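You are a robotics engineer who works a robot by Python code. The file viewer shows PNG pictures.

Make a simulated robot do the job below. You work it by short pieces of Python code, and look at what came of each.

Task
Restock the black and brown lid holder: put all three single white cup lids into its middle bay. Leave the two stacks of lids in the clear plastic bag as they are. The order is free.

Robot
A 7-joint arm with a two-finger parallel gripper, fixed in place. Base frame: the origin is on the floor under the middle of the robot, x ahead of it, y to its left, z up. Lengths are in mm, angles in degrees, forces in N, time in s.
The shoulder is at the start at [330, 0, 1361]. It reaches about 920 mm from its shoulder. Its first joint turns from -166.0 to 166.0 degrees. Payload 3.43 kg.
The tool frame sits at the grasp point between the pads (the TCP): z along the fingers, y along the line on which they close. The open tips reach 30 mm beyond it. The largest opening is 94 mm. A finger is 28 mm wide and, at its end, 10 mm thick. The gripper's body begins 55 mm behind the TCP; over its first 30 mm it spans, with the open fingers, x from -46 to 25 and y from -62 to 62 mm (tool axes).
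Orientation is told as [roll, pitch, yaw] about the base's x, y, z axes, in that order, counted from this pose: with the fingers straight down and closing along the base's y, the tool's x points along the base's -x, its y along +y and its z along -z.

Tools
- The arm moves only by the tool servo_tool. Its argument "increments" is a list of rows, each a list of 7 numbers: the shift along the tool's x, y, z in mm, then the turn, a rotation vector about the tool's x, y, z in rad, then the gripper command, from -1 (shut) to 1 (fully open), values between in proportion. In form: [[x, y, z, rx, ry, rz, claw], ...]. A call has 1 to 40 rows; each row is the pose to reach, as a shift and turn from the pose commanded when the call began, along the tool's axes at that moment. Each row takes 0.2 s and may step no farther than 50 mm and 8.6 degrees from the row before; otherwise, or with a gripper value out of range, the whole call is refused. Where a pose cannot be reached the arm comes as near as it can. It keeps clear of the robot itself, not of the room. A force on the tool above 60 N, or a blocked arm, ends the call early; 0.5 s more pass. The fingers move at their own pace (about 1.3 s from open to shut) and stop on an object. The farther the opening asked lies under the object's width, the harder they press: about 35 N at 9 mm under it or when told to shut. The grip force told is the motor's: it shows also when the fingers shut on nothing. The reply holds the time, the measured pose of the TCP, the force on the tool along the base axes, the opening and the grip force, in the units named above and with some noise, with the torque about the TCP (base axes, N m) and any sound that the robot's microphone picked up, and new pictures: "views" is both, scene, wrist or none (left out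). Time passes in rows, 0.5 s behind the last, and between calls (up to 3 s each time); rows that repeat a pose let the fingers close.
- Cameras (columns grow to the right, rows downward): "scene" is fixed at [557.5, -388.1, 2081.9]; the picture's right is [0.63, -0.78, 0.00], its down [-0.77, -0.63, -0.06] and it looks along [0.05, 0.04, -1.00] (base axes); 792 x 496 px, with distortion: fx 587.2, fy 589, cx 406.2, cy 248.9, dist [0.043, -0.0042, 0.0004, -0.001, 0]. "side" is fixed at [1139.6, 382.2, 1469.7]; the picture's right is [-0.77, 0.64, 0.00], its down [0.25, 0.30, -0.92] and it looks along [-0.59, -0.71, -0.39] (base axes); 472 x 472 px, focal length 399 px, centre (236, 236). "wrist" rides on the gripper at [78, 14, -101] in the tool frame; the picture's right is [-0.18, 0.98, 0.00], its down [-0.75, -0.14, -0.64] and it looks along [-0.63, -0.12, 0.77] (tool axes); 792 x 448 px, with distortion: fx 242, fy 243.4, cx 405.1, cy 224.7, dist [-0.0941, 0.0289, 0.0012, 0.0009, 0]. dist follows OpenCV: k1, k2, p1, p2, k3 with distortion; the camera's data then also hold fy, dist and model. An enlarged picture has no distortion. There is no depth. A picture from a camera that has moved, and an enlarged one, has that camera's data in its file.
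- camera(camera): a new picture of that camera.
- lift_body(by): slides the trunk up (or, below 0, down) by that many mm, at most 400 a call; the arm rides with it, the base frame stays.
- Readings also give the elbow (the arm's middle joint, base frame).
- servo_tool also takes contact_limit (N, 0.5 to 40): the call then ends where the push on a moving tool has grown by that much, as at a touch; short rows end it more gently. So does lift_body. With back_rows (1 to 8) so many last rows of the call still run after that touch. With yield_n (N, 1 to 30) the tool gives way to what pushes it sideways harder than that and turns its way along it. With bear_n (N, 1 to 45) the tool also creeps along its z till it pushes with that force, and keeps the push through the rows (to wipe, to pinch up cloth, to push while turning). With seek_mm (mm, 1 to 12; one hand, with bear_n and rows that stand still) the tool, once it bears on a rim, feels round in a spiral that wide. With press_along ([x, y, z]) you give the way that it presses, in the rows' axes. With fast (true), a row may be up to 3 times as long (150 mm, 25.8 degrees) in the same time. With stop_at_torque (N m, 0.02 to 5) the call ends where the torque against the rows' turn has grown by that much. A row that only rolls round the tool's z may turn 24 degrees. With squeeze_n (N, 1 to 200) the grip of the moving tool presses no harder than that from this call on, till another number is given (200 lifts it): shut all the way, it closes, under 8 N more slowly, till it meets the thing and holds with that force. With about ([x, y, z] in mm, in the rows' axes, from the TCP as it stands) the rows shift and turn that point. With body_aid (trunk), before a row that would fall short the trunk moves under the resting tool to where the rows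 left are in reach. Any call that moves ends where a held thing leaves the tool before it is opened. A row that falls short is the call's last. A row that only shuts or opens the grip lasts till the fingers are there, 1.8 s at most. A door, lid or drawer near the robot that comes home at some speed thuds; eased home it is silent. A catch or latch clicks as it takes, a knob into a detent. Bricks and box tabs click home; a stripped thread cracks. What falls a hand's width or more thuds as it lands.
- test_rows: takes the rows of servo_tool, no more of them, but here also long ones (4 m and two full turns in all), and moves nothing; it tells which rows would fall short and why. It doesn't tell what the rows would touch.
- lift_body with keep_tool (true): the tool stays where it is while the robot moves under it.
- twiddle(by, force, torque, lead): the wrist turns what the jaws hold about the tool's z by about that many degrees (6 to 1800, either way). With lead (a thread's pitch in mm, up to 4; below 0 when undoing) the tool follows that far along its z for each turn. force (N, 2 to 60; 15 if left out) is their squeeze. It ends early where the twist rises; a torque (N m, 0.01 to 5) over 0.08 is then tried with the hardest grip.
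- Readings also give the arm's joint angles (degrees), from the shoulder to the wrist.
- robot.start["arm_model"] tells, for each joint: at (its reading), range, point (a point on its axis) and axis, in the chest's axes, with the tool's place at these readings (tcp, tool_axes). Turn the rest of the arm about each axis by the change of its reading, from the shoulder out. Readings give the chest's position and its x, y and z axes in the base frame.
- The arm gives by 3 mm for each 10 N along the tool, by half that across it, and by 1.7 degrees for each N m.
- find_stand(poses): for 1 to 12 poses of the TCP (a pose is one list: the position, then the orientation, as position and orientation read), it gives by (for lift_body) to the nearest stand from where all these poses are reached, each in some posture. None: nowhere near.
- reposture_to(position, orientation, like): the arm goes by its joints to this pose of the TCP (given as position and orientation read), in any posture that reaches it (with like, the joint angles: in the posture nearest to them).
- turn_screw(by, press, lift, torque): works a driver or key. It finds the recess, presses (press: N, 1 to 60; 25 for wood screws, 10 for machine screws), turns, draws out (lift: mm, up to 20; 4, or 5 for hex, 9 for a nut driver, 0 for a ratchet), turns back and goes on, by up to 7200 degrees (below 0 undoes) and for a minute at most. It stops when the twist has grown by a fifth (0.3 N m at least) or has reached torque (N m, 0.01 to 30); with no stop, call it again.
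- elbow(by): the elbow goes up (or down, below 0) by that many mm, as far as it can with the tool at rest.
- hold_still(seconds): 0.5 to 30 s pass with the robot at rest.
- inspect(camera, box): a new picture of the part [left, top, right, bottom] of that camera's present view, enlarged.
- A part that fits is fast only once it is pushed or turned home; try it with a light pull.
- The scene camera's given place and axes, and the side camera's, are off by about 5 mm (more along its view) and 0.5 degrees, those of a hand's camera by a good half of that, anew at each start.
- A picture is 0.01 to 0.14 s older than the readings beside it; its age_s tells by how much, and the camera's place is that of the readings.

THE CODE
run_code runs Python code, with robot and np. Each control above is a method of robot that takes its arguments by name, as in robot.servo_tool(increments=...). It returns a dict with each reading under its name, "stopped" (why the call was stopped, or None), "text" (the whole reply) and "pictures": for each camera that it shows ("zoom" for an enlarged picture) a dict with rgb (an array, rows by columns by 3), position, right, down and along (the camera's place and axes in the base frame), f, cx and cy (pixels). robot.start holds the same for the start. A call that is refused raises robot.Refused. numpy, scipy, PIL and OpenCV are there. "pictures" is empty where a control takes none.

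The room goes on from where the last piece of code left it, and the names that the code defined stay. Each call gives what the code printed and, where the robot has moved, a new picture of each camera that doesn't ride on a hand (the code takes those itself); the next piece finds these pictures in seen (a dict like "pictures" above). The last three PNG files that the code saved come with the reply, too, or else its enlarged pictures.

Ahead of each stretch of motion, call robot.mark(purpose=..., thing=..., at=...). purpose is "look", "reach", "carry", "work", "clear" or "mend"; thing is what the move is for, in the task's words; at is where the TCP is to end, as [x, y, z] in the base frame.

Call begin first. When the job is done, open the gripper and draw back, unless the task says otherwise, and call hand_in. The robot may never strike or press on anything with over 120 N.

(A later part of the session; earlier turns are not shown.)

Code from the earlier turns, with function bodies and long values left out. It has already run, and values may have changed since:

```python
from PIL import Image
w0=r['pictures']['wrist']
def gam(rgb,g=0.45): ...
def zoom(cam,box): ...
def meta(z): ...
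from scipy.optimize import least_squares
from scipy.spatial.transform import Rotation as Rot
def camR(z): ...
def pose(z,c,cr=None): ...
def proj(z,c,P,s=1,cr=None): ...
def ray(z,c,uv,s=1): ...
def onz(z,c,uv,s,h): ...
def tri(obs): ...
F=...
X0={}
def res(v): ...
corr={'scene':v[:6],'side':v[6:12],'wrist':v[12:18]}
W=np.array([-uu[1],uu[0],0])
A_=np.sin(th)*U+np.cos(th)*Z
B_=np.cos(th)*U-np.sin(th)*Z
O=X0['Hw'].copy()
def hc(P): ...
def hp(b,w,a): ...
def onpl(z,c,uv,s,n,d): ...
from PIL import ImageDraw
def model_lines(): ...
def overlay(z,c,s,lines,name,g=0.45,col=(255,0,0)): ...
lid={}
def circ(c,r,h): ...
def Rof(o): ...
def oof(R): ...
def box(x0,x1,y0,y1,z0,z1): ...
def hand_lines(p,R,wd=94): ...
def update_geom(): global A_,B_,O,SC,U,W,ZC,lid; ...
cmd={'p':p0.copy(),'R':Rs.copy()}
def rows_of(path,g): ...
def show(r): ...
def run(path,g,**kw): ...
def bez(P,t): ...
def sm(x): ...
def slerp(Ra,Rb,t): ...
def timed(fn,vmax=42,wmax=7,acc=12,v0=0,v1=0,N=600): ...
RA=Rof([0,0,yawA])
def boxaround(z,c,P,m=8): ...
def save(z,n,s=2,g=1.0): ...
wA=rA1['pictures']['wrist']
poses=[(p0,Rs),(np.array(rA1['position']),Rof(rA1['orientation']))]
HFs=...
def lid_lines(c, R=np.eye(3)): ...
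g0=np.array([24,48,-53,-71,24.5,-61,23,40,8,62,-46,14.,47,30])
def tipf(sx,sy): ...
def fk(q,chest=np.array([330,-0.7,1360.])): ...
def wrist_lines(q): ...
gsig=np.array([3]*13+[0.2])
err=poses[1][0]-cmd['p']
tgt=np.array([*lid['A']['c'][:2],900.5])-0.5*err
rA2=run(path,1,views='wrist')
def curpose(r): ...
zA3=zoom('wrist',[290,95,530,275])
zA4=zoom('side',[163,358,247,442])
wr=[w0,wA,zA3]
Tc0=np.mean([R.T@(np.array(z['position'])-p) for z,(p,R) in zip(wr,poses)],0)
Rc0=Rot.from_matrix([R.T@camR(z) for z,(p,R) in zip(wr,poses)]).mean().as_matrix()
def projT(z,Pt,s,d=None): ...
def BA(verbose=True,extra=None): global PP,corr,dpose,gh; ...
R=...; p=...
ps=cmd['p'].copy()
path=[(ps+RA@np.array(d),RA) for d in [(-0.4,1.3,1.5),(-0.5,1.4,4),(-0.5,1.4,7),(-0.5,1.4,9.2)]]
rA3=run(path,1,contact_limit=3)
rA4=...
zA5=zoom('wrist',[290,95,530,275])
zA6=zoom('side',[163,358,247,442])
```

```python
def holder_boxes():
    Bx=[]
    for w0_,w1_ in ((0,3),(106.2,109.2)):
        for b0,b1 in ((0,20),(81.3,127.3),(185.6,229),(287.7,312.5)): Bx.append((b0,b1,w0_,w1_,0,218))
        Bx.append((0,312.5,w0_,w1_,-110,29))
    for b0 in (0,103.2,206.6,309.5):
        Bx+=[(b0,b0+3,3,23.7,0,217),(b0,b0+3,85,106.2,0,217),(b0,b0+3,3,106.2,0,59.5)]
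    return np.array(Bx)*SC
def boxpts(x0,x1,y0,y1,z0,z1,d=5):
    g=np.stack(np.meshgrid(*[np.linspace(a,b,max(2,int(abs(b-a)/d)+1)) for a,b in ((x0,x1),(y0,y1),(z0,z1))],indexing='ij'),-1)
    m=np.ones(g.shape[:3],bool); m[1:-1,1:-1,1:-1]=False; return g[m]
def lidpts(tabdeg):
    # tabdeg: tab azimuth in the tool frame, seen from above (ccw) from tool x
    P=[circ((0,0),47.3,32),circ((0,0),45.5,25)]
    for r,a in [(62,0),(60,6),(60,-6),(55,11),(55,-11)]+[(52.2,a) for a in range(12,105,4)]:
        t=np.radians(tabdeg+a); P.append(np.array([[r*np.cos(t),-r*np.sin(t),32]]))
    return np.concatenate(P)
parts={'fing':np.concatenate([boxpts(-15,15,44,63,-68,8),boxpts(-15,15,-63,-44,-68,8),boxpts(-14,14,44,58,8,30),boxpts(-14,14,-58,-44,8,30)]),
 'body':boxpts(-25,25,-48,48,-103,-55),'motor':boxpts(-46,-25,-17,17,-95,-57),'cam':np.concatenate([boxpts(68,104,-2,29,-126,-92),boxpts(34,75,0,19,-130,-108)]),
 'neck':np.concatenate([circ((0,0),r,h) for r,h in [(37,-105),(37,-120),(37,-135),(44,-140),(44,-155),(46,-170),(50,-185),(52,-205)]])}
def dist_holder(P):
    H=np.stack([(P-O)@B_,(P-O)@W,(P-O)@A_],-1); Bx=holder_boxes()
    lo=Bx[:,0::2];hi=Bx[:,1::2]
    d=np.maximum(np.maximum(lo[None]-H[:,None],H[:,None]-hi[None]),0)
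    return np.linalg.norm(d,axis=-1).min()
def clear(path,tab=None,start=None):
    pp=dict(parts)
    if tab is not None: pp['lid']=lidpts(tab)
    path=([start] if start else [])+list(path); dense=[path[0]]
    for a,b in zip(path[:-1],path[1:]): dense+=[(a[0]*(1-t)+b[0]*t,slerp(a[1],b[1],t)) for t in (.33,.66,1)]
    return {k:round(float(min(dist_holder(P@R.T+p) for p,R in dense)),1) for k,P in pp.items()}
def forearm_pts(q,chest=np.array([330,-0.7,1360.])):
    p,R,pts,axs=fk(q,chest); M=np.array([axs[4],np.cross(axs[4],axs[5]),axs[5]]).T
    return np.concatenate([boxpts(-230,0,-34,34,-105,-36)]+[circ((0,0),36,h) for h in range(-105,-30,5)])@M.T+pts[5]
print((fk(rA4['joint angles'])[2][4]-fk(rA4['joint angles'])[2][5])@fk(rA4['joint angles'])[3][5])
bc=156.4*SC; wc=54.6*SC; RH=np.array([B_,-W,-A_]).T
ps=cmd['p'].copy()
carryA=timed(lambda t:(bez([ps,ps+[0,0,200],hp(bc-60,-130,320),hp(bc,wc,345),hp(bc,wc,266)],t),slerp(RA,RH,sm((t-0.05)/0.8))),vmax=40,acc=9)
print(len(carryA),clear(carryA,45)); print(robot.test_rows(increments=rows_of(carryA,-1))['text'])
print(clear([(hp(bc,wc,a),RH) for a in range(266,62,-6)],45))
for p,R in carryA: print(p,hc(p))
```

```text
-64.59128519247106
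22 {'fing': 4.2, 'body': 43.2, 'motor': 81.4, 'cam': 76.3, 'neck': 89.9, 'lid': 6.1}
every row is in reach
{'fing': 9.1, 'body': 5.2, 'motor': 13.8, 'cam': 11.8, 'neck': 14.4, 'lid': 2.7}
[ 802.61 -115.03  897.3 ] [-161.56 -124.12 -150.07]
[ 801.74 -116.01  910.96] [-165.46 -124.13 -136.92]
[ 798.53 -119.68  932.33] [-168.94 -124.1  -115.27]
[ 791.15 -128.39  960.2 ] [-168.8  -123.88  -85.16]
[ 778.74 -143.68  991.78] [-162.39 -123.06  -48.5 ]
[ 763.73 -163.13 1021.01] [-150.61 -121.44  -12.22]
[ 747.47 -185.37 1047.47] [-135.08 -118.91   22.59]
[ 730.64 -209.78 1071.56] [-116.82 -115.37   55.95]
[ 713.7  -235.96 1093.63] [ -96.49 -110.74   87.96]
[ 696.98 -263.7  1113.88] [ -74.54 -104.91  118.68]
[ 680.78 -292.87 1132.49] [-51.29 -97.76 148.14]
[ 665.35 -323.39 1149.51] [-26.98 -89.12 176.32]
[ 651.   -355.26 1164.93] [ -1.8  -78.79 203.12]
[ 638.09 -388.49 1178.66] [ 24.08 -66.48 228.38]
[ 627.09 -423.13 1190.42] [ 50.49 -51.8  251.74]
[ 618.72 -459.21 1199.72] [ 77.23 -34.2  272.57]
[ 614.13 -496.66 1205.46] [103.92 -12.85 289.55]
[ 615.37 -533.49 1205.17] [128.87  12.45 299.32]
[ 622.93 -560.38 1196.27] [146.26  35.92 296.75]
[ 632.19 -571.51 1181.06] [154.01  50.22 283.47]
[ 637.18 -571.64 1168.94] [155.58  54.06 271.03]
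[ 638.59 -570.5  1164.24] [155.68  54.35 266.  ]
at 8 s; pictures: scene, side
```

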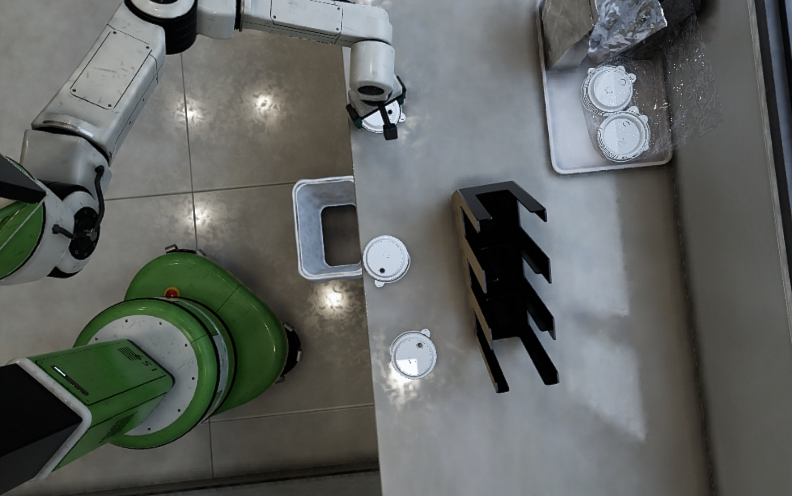

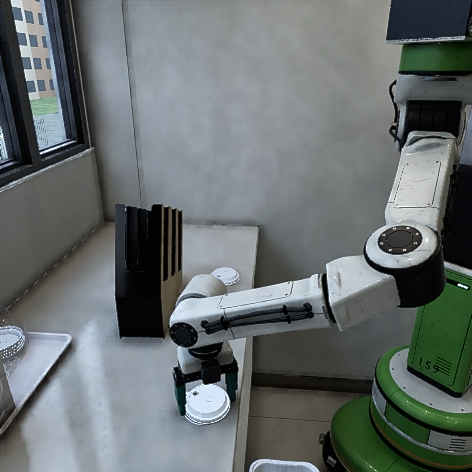

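```python
carryA=timed(lambda t:(bez([ps,ps+[0,0,200],hp(bc-60,-220,360),hp(bc,wc-10,350),hp(bc,wc,266)],t),slerp(RA,RH,sm((t-0.05)/0.8))),vmax=40,acc=9)
cl=clear(carryA[:-3],45); tx=robot.test_rows(increments=rows_of(carryA+[(hp(bc,wc,65),RH)],-1))['text']; print(len(carryA),cl,clear(carryA,45),tx)
if min(cl.values())>25 and tx.startswith('every'):
    robot.mark(purpose='carry',thing='first single white cup lid, into the middle bay of the lid holder',at=[float(x) for x in hp(bc,wc,66)])
    rA5=run(carryA,-1,views='wrist')
    wA5=rA5['pictures']['wrist']
    zA7=zoom('wrist',[200,40,620,300]); save(zA7,'o1.png',2,0.6); print(meta(zA7))
    zA8=zoom('side',[100,150,200,250]); print(meta(zA8))
    def model_lines():
        L=[]
        for w in (0,3,106.2,109.2):
            prof=[(0,0),(0,217),(20,217),(20,29),(81.3,29),(81.3,217),(127.3,217),(127.3,29),(185.6,29),(185.6,217),(229,217),(229,29),(289,29),(289,217),(312,217),(312,0)]
            L.append([hp(b*SC,w*SC,a*SC) for b,a in prof])
        for b in (0,103.2,106.2,206.6,209.6):
            prof=[(3,217),(23.7,217),(23.7,59.5),(85,59.5),(85,217),(106.2,217)]
            L.append([hp(b*SC,w*SC,a*SC) for w,a in prof])
        return L
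    overlay(zA8,'side',3,hand_lines(*curpose(rA5),90.7)[:12],'o2.png',0.6)
    zA9=zoom('scene',[420,220,640,360]); save(zA9,'o3.png',2,0.6); print(meta(zA9))
```

```text
22 {'fing': 37.4, 'body': 79.7, 'motor': 118.4, 'cam': 104.6, 'neck': 121.2, 'lid': 39.4} {'fing': 24.2, 'body': 79.7, 'motor': 107.9, 'cam': 104.6, 'neck': 121.2, 'lid': 17.6} every row is in reach
clock: 13.1
position: [637.5, -569.6, 1164.3]
orientation: [0.0, -21.8, 48.6]
wrist_force: [0.1, -0.4, -0.8]
wrist_torque: [0.02, 0.0, 0.03]
width: 88.6
gripper_force: 4.1
joint angles: [47.9, 94.9, 104.3, 32.3, -87.4, -99.8, -126.7]
elbow: [553.2, -299.8, 1384.8]
joints allow a turn about the tool's z of: [300.0, -40.0]
trunk travel left (down, up): [-556.0, 54.0]
chest position: [329.9, -1.0, 1360.5]
chest axes: [[1.0, -0.0001, -0.0001], [0.0001, 1.0, 0.0001], [0.0001, -0.0001, 1.0]]
cmd [ 638.59 -570.5  1164.24] [  0.   -22.    48.56]
({'position': array([ 556.2, -641.2, 1227.8]), 'right': array([-0.62,  0.78,  0.07]), 'down': array([0.41, 0.25, 0.88]), 'along': array([ 0.66,  0.57, -0.48]), 'f': 386.8, 'cx': 388.6, 'cy': 319.7, 'age_s': 0.038}, (447, 792, 3))
({'position': array([1139.6,  382.2, 1469.7]), 'right': array([-0.77,  0.64,  0.  ]), 'down': array([ 0.25,  0.3 , -0.92]), 'along': array([-0.59, -0.71, -0.39]), 'f': 1882.2, 'cx': 641.9, 'cy': 405.9, 'age_s': 0.021}, (472, 472, 3))
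({'position': array([ 557.5, -388.1, 2081.9]), 'right': array([ 0.63, -0.78,  0.  ]), 'down': array([-0.77, -0.63, -0.06]), 'along': array([ 0.05,  0.04, -1.  ]), 'f': 2098.6, 'cx': -44.3, 'cy': 103.0, 'age_s': 0.048}, (498, 792, 3))
at 13 s; pictures: scene, side, o1.png, o2.png, o3.png
```

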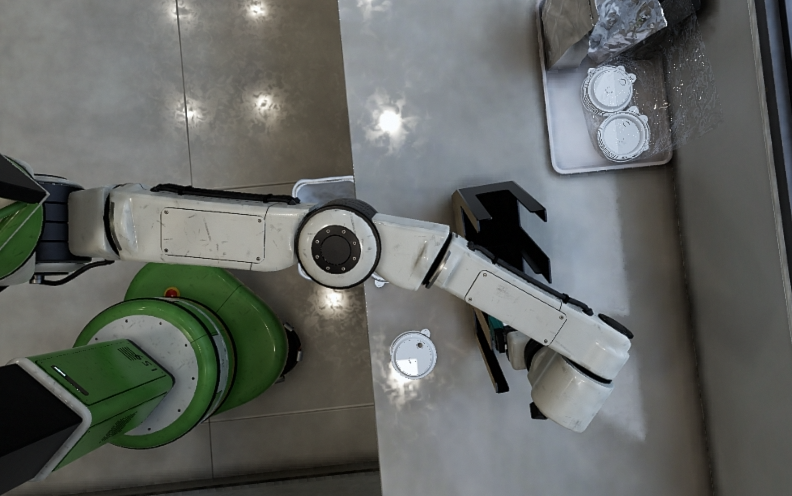

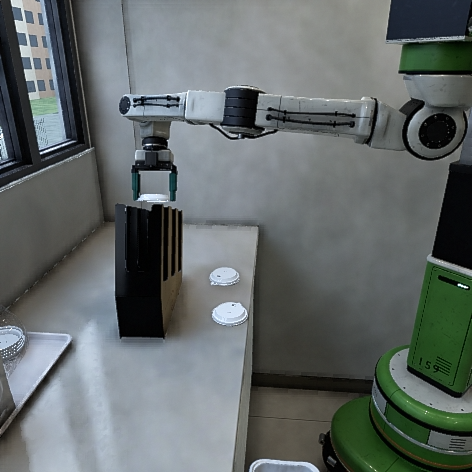

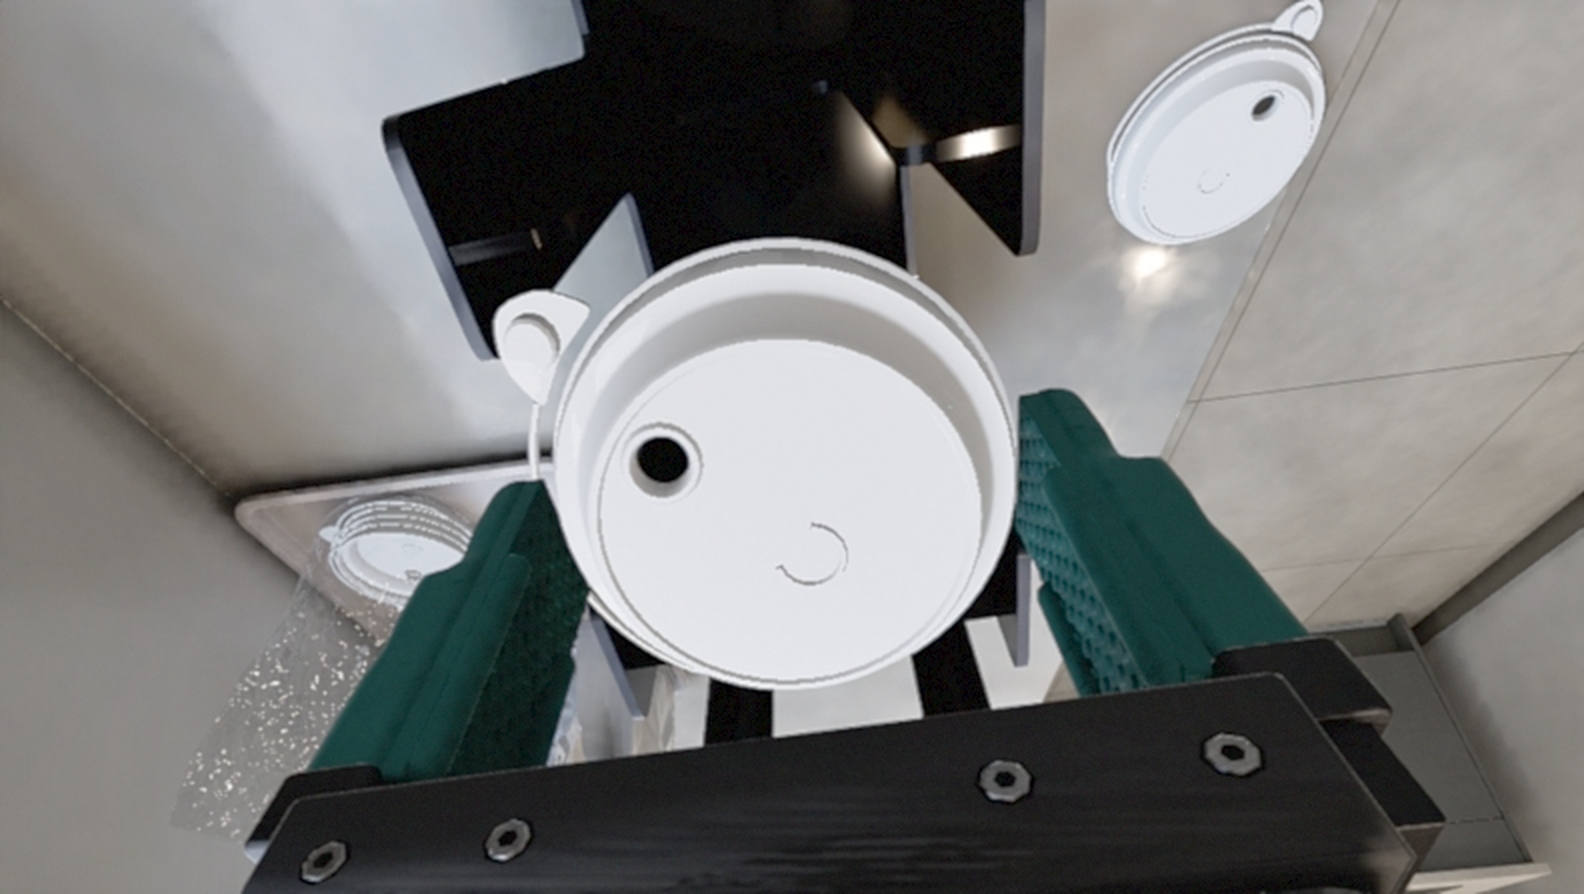

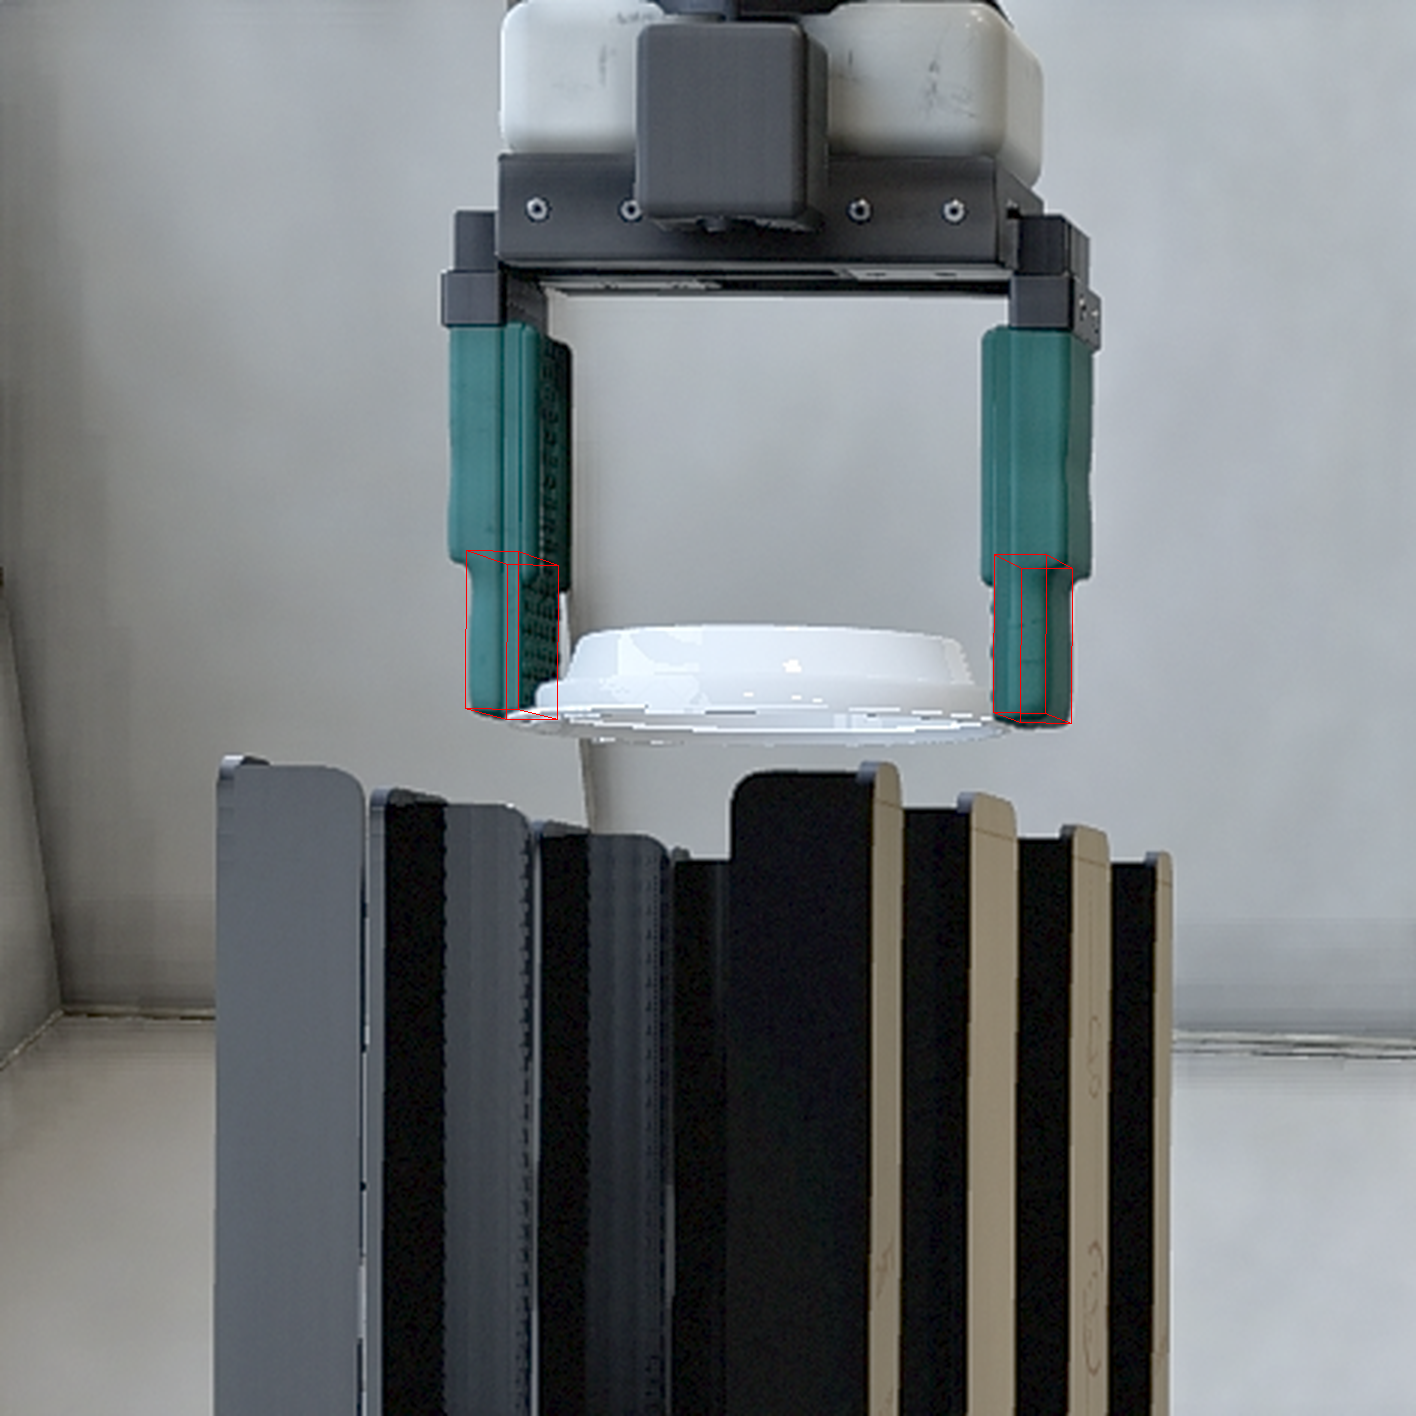

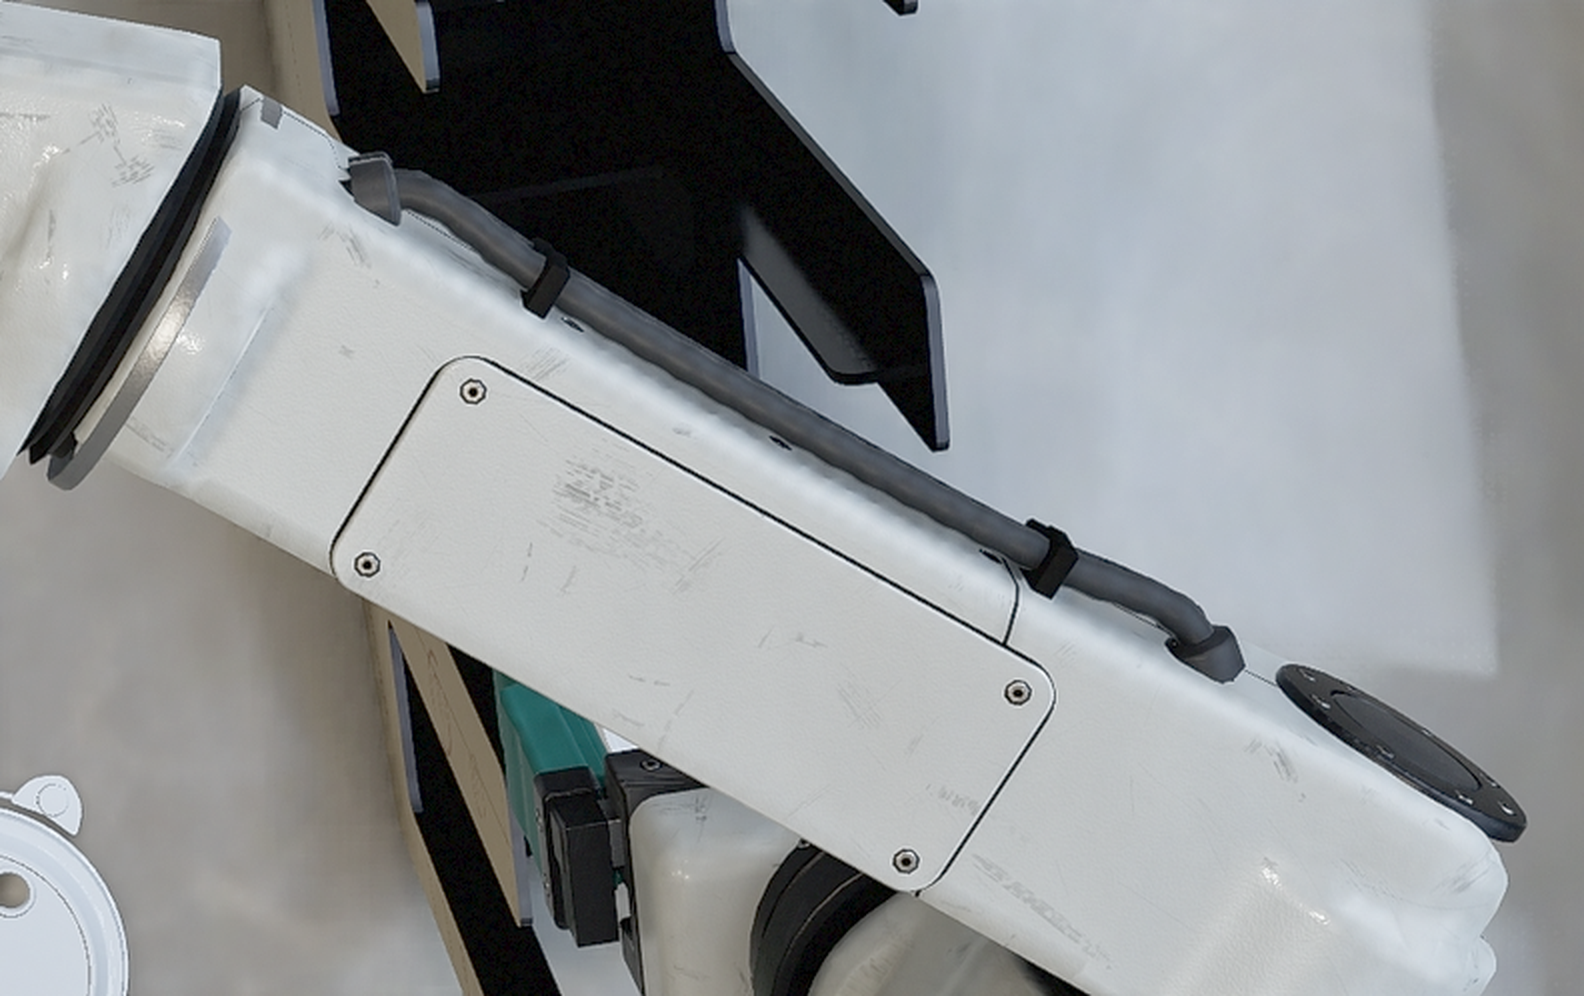

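```python
poses.append(curpose(rA5)); wr.append(zA7); zA7['pi']=3
F['Bh'].append((zA7,'wrist',2,(1265,106))); F['Bc'].append((zA7,'wrist',2,(1212,181))); F['Bp'].append((zA7,'wrist',2,(1305,21)))
HFs.append([(zA8,'side',3,(537,209),lambda g:(-g[4],-g[7],g[5])),(zA8,'side',3,(631,209),lambda g:(-g[4],-g[6],g[5])),(zA8,'side',3,(859,210),lambda g:(-g[4],g[6],g[5])),(zA8,'side',3,(954,210),lambda g:(-g[4],g[7],g[5])),(zA9,'scene',2,(651,764),lambda g:(-g[4],g[7],g[5]))])
BA(False); update_geom()
def overlayT(z,p,R,s,lines,name,g=0.5):
    im=Image.fromarray(gam(z['rgb'],g)).resize((z['rgb'].shape[1]*s,z['rgb'].shape[0]*s),Image.LANCZOS); d=ImageDraw.Draw(im)
    for l in lines:
        l=np.array(l); l=np.concatenate([np.linspace(l[i],l[i+1],10) for i in range(len(l)-1)])
        Pt=(l-p)@R; dz=((Pt-Tc0)@Rc0); ok=dz[:,2]>0.35*np.linalg.norm(dz,axis=1); uv=projT(z,Pt,s)
        for i in range(len(l)-1):
            if ok[i] and ok[i+1]: d.line([tuple(uv[i]),tuple(uv[i+1])],fill=(255,0,0),width=1)
    im.save(name)
overlayT(zA7,*PP[3],2,model_lines(),'o1.png')
bc=156.4*SC; wc=54.6*SC; RH=np.array([B_,-W,-A_]).T
print('tcp in holder',hc(PP[3][0]),bc,wc,np.degrees(Rot.from_matrix(RH.T@PP[3][1]).as_rotvec()))
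def ik(p,R,q0,ez=None):
    def f(q):
        pp,RR,pts,_=fk(q); r=[(pp-p),300*Rot.from_matrix(R.T@RR).as_rotvec(),0.01*(q-q0)]
        if ez is not None: r.append([0.3*(pts[3][2]-ez)])
        return np.concatenate(r)
    return least_squares(f,np.array(q0,float)).x
q5=np.array(rA5['joint angles'])
for ez in (None,1330,1300,1270,1240,1210):
    q=ik(hp(bc,wc,64),RH,q5,ez); print(ez,q,fk(q)[2][3],round(dist_holder(forearm_pts(q)),1))
zA10=zoom('wrist',[280,0,520,135]); overlayT(zA10,*PP[3],2,[],'o2.png',0.35); save(wA5,'o3.png',2,0.5)
```

```text
25.09391401957441 
 [[-0.96 -3.13  0.43 -0.19  0.25 -0.38]
 [-2.63 -0.75  2.62  0.16  0.27  0.17]
 [-1.96  3.49 -3.72 -0.03  0.14  0.05]] 
 [ 23.65  47.18 -55.15 -73.84  24.41 -63.84  21.56  39.29   7.48  63.34 -48.6   13.69  47.95  30.07] 
 [[ 0.14  0.26 -0.15 -0.    0.01  0.04]
 [ 0.26 -0.45  0.47  0.06 -0.07  0.03]
 [-0.06  0.16 -0.17  0.01  0.03 -0.03]
 [ 0.14  0.04 -0.35 -0.01  0.02  0.03]]
{'A': {'c': array([ 803.11, -115.05,  875.91]), 'tab': -64.65099767821005}, 'B': {'c': array([ 574.33, -324.74,  876.06]), 'tab': -154.4126080155829}, 'C': {'c': array([ 456.33, -497.86,  875.93]), 'tab': 12.062783275933157}} 0.9954152623387779 [ 759.41 -351.65  976.06] [-0.66 -0.75  0.  ]
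tcp in holder [155.82  52.86 265.6 ] 155.68294702978486 54.349673323697274 [-0.03  0.23 -0.04]
None [  41.62   80.09  109.01   32.72  -82.33  -84.11 -126.78] [ 577.92 -268.64 1284.51] 16.0
1330 [  49.43   90.55  155.28   35.42 -129.41  -69.62 -123.89] [ 559.37 -293.07 1329.88] 16.0
1300 [  43.54   83.9   124.28   32.72  -97.71  -79.32 -126.78] [ 574.25 -275.85 1299.96] 16.0
1270 [  40.45   76.48   95.66   33.41  -68.92  -88.3  -126.06] [ 579.44 -262.67 1270.03] 16.0
1240 [  39.83   69.25   71.37   36.31  -44.6   -95.78 -122.84] [ 576.75 -253.   1240.07] 4.8
1210 [  41.5    62.44   49.91   40.43  -23.34 -101.72 -117.64] [ 565.53 -247.61 1210.1 ] 0.0
at 13 s; pictures: o1.png, o2.png, o3.png
```

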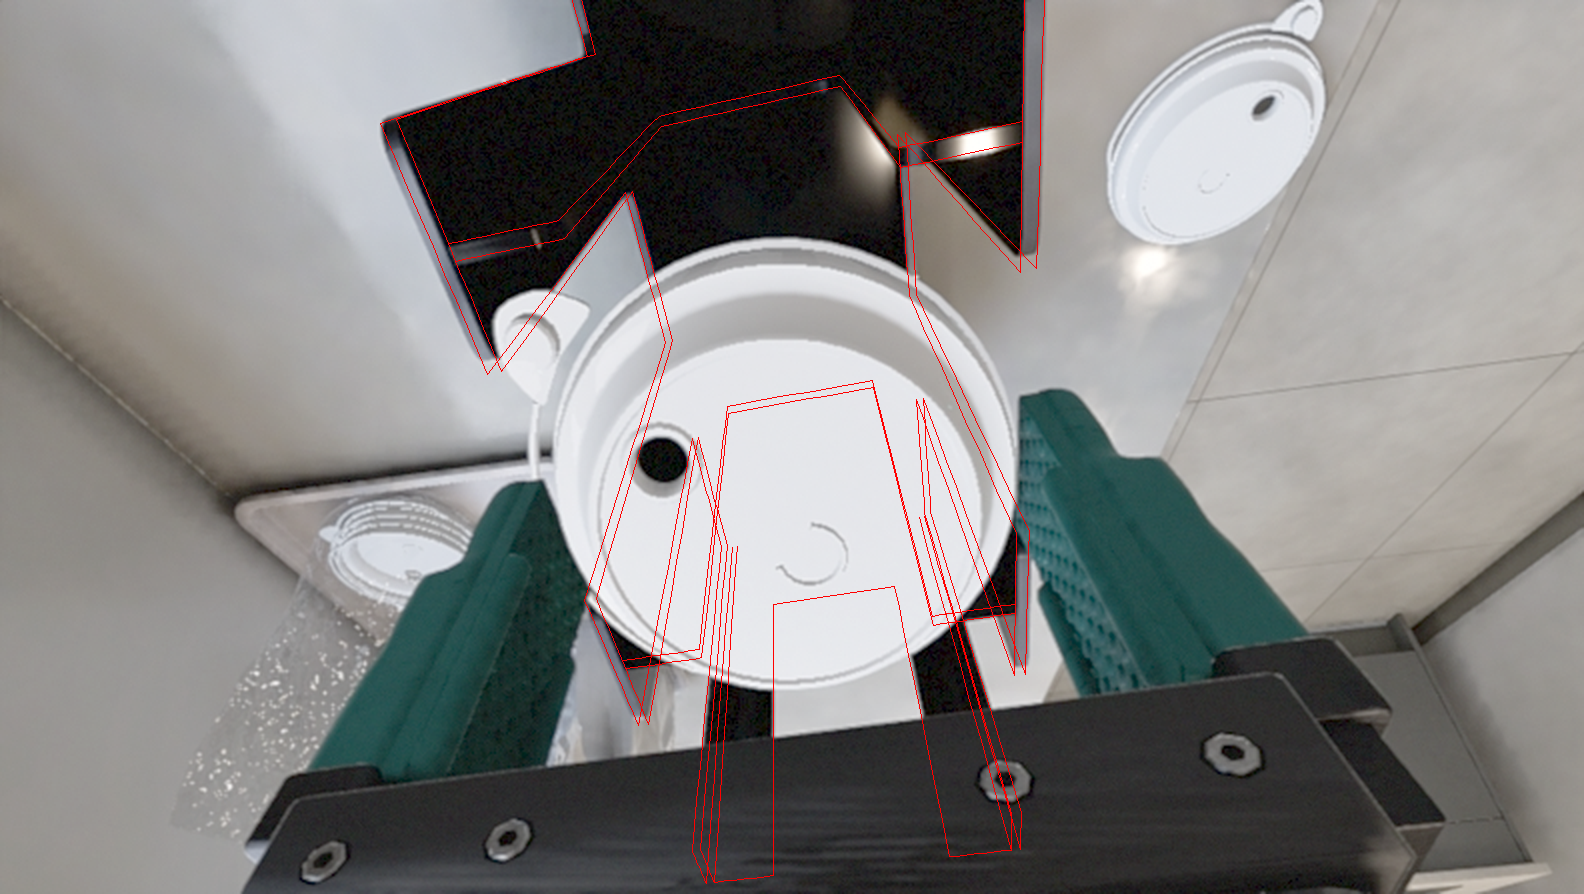

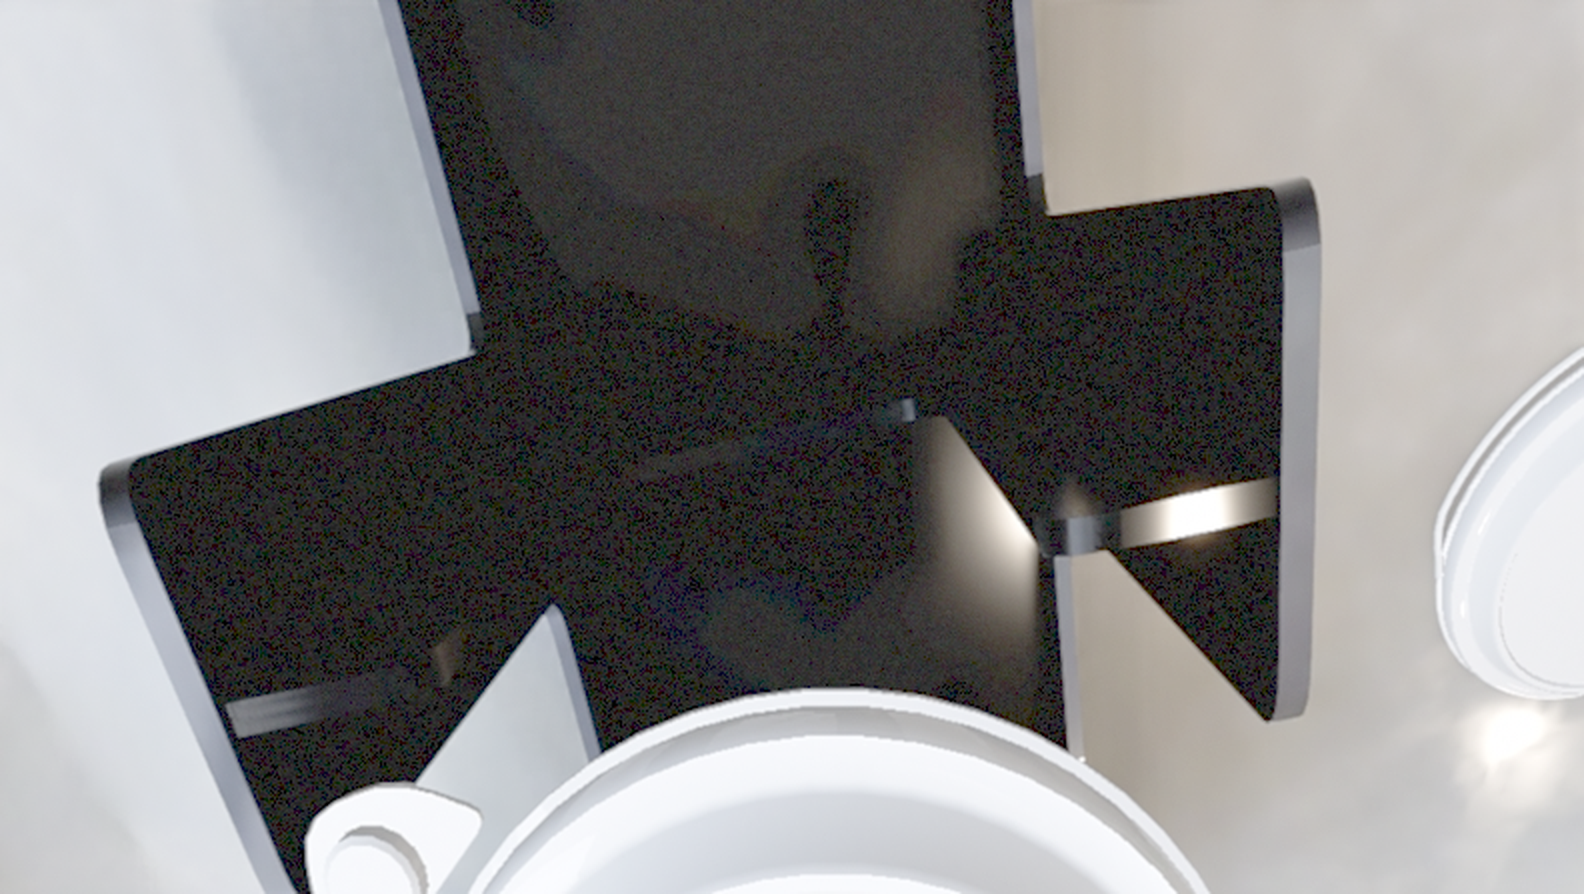

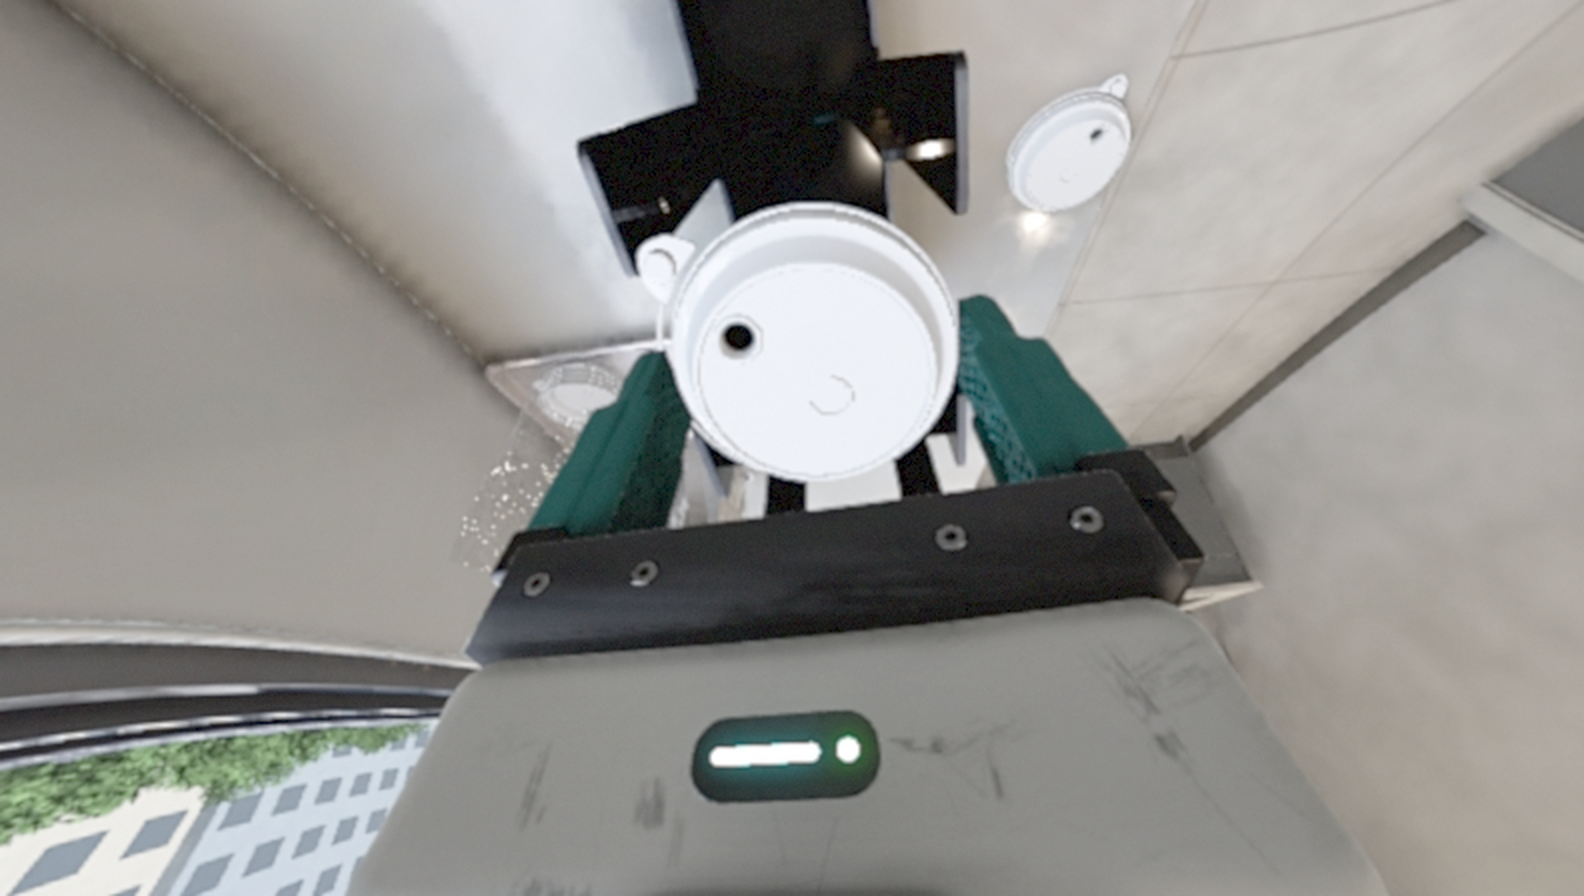

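```python
ps=cmd['p'].copy(); Rs_=cmd['R'].copy()
tg=hp(bc,wc-0.3,102)
path=timed(lambda t:(ps+(tg-ps)*t,slerp(Rs_,RH,t)),vmax=5,acc=4)
print(len(path))
rA6=run(path,-1,contact_limit=4,views='wrist')
p,R=curpose(rA6); print('tcp in holder',hc(p),np.degrees(Rot.from_matrix(RH.T@R).as_rotvec()))
q6=np.array(rA6['joint angles']); q=ik(hp(bc,wc,64),RH,q6); print(q,fk(q)[2][3],round(dist_holder(forearm_pts(q)),1))
zA11=zoom('wrist',[200,40,620,300]); overlayT(zA11,p,R,2,model_lines(),'o1.png',0.5)
zA12=zoom('side',[90,150,240,300]); save(zA12,'o2.png',3,0.6)
```

```text
34
clock: 20.4
position: [679.9, -523.6, 1012.1]
orientation: [0.0, -21.8, 48.6]
wrist_force: [-0.5, -0.6, 0.6]
wrist_torque: [-0.07, -0.01, 0.0]
width: 88.6
gripper_force: 4.7
joint angles: [41.6, 82.9, 107.6, 35.3, -82.8, -87.2, -128.0]
elbow: [578.3, -269.2, 1303.1]
joints allow a turn about the tool's z of: [300.0, -40.0]
trunk travel left (down, up): [-556.0, 54.0]
chest position: [330.0, 0.7, 1362.4]
chest axes: [[1.0, 0.0, -0.0002], [0.0, 1.0, 0.0001], [0.0002, -0.0001, 1.0]]
cmd [ 679.17 -524.3  1012.31] [  0.   -22.    48.58]
tcp in holder [154.83  54.14 101.42] [-0.01  0.2  -0.02]
[  41.56   79.95  108.46   32.73  -81.77  -84.29 -126.76] [ 578.02 -268.38 1283.93] 16.0
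at 20 s; pictures: scene, side, o1.png, o2.png
```

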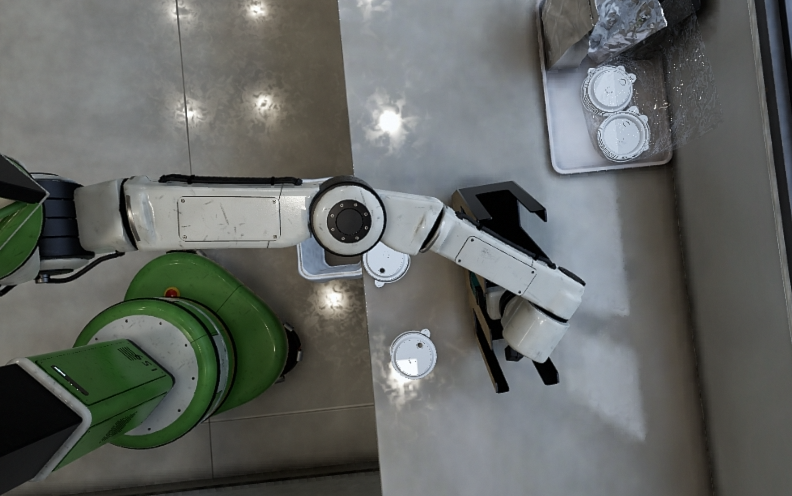

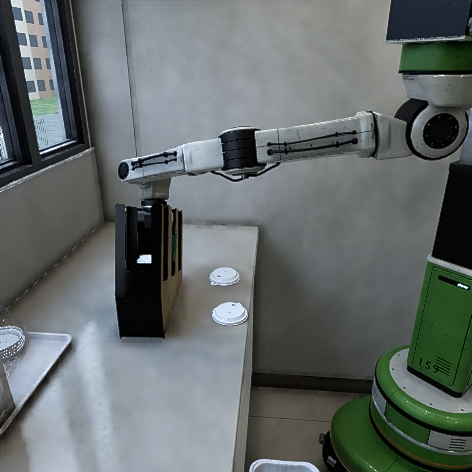

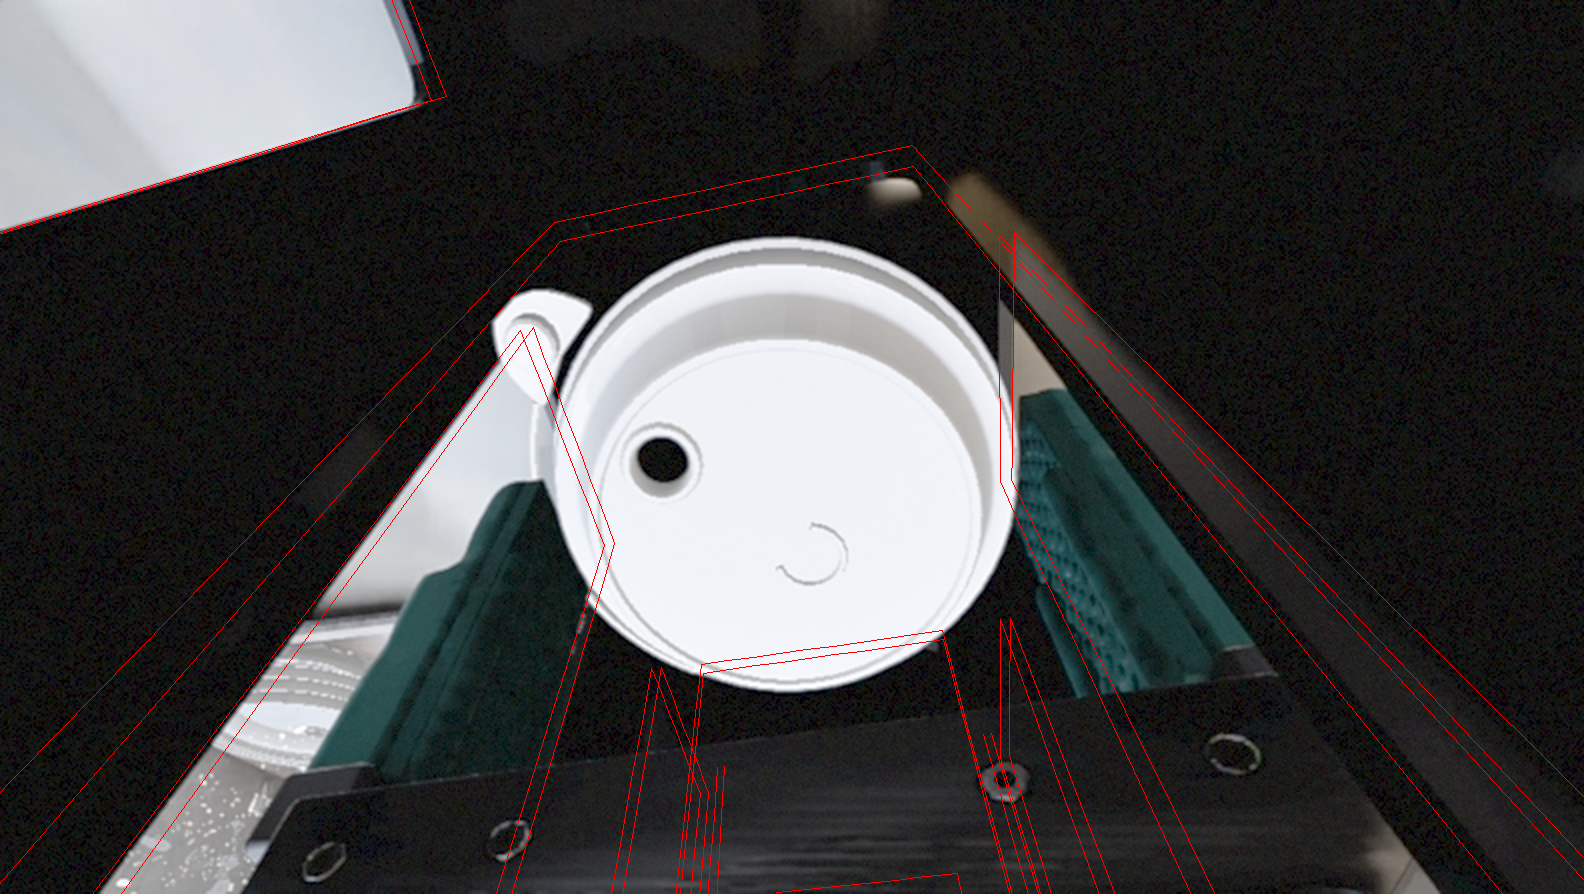

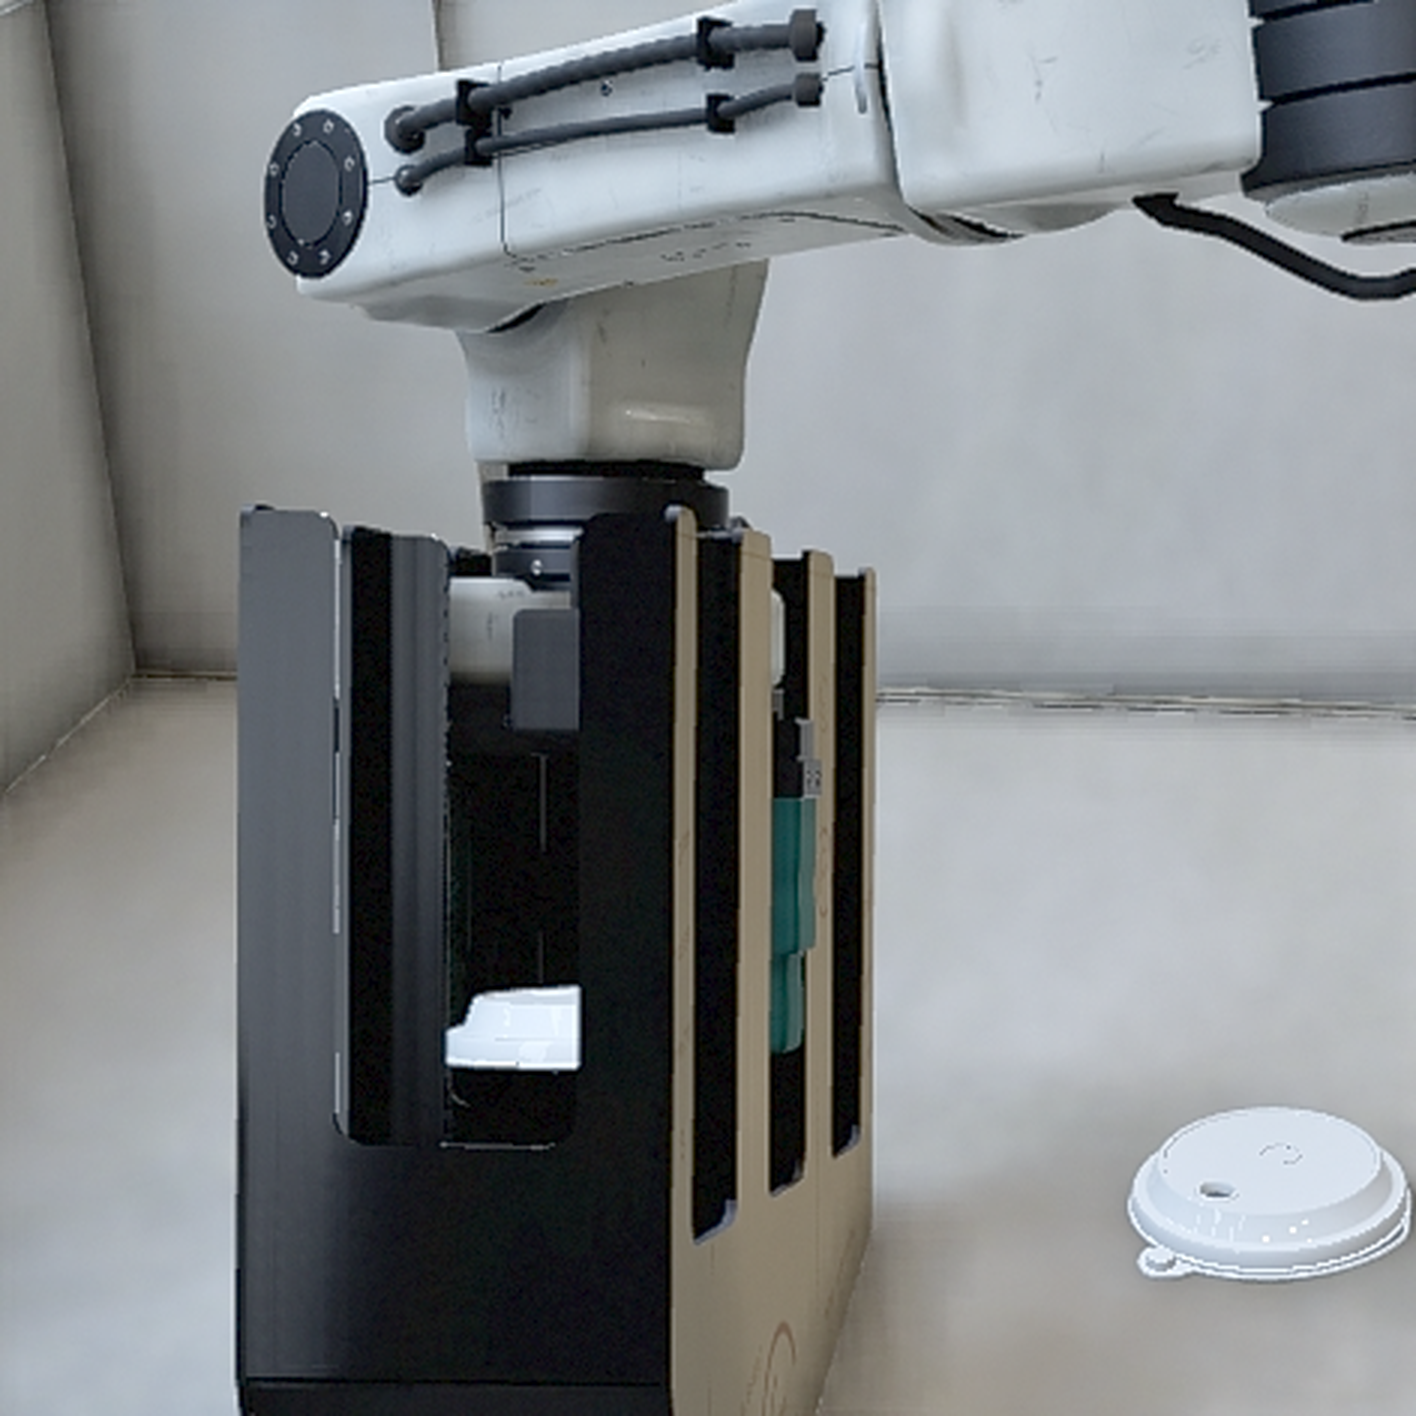

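```python
ps=cmd['p'].copy()
tg=hp(bc+1.0,52.3,63)
path=timed(lambda t:(bez([ps,hp(bc+1.0,52.5,88),tg],t),RH),vmax=5,acc=4)
rA7=run(path,-1,contact_limit=3,views='wrist')
p,R=curpose(rA7); print('tcp in holder',hc(p),np.degrees(Rot.from_matrix(RH.T@R).as_rotvec()))
zA11=zoom('wrist',[200,40,620,300]); overlayT(zA11,p,R,2,model_lines(),'o1.png',0.5)
zA12=zoom('side',[90,150,240,300]); save(zA12,'o2.png',2,0.6)
```

```text
clock: 22.6
position: [688.6, -511.9, 977.1]
orientation: [0.0, -21.6, 48.6]
wrist_force: [0.5, 0.2, 0.5]
wrist_torque: [0.02, 0.01, 0.02]
width: 88.6
gripper_force: 4.6
joint angles: [41.2, 79.5, 107.5, 33.3, -80.8, -84.3, -127.0]
elbow: [578.5, -267.8, 1283.4]
joints allow a turn about the tool's z of: [300.0, -40.0]
trunk travel left (down, up): [-556.0, 54.0]
chest position: [330.1, 0.7, 1362.4]
chest axes: [[1.0, 0.0, -0.0002], [0.0, 1.0, 0.0001], [0.0002, -0.0001, 1.0]]
cmd [ 686.91 -512.88  975.78] [  0.   -22.    48.58]
tcp in holder [154.47  52.92  63.53] [-0.01  0.4  -0.02]
at 23 s; pictures: scene, side, o1.png, o2.png
```

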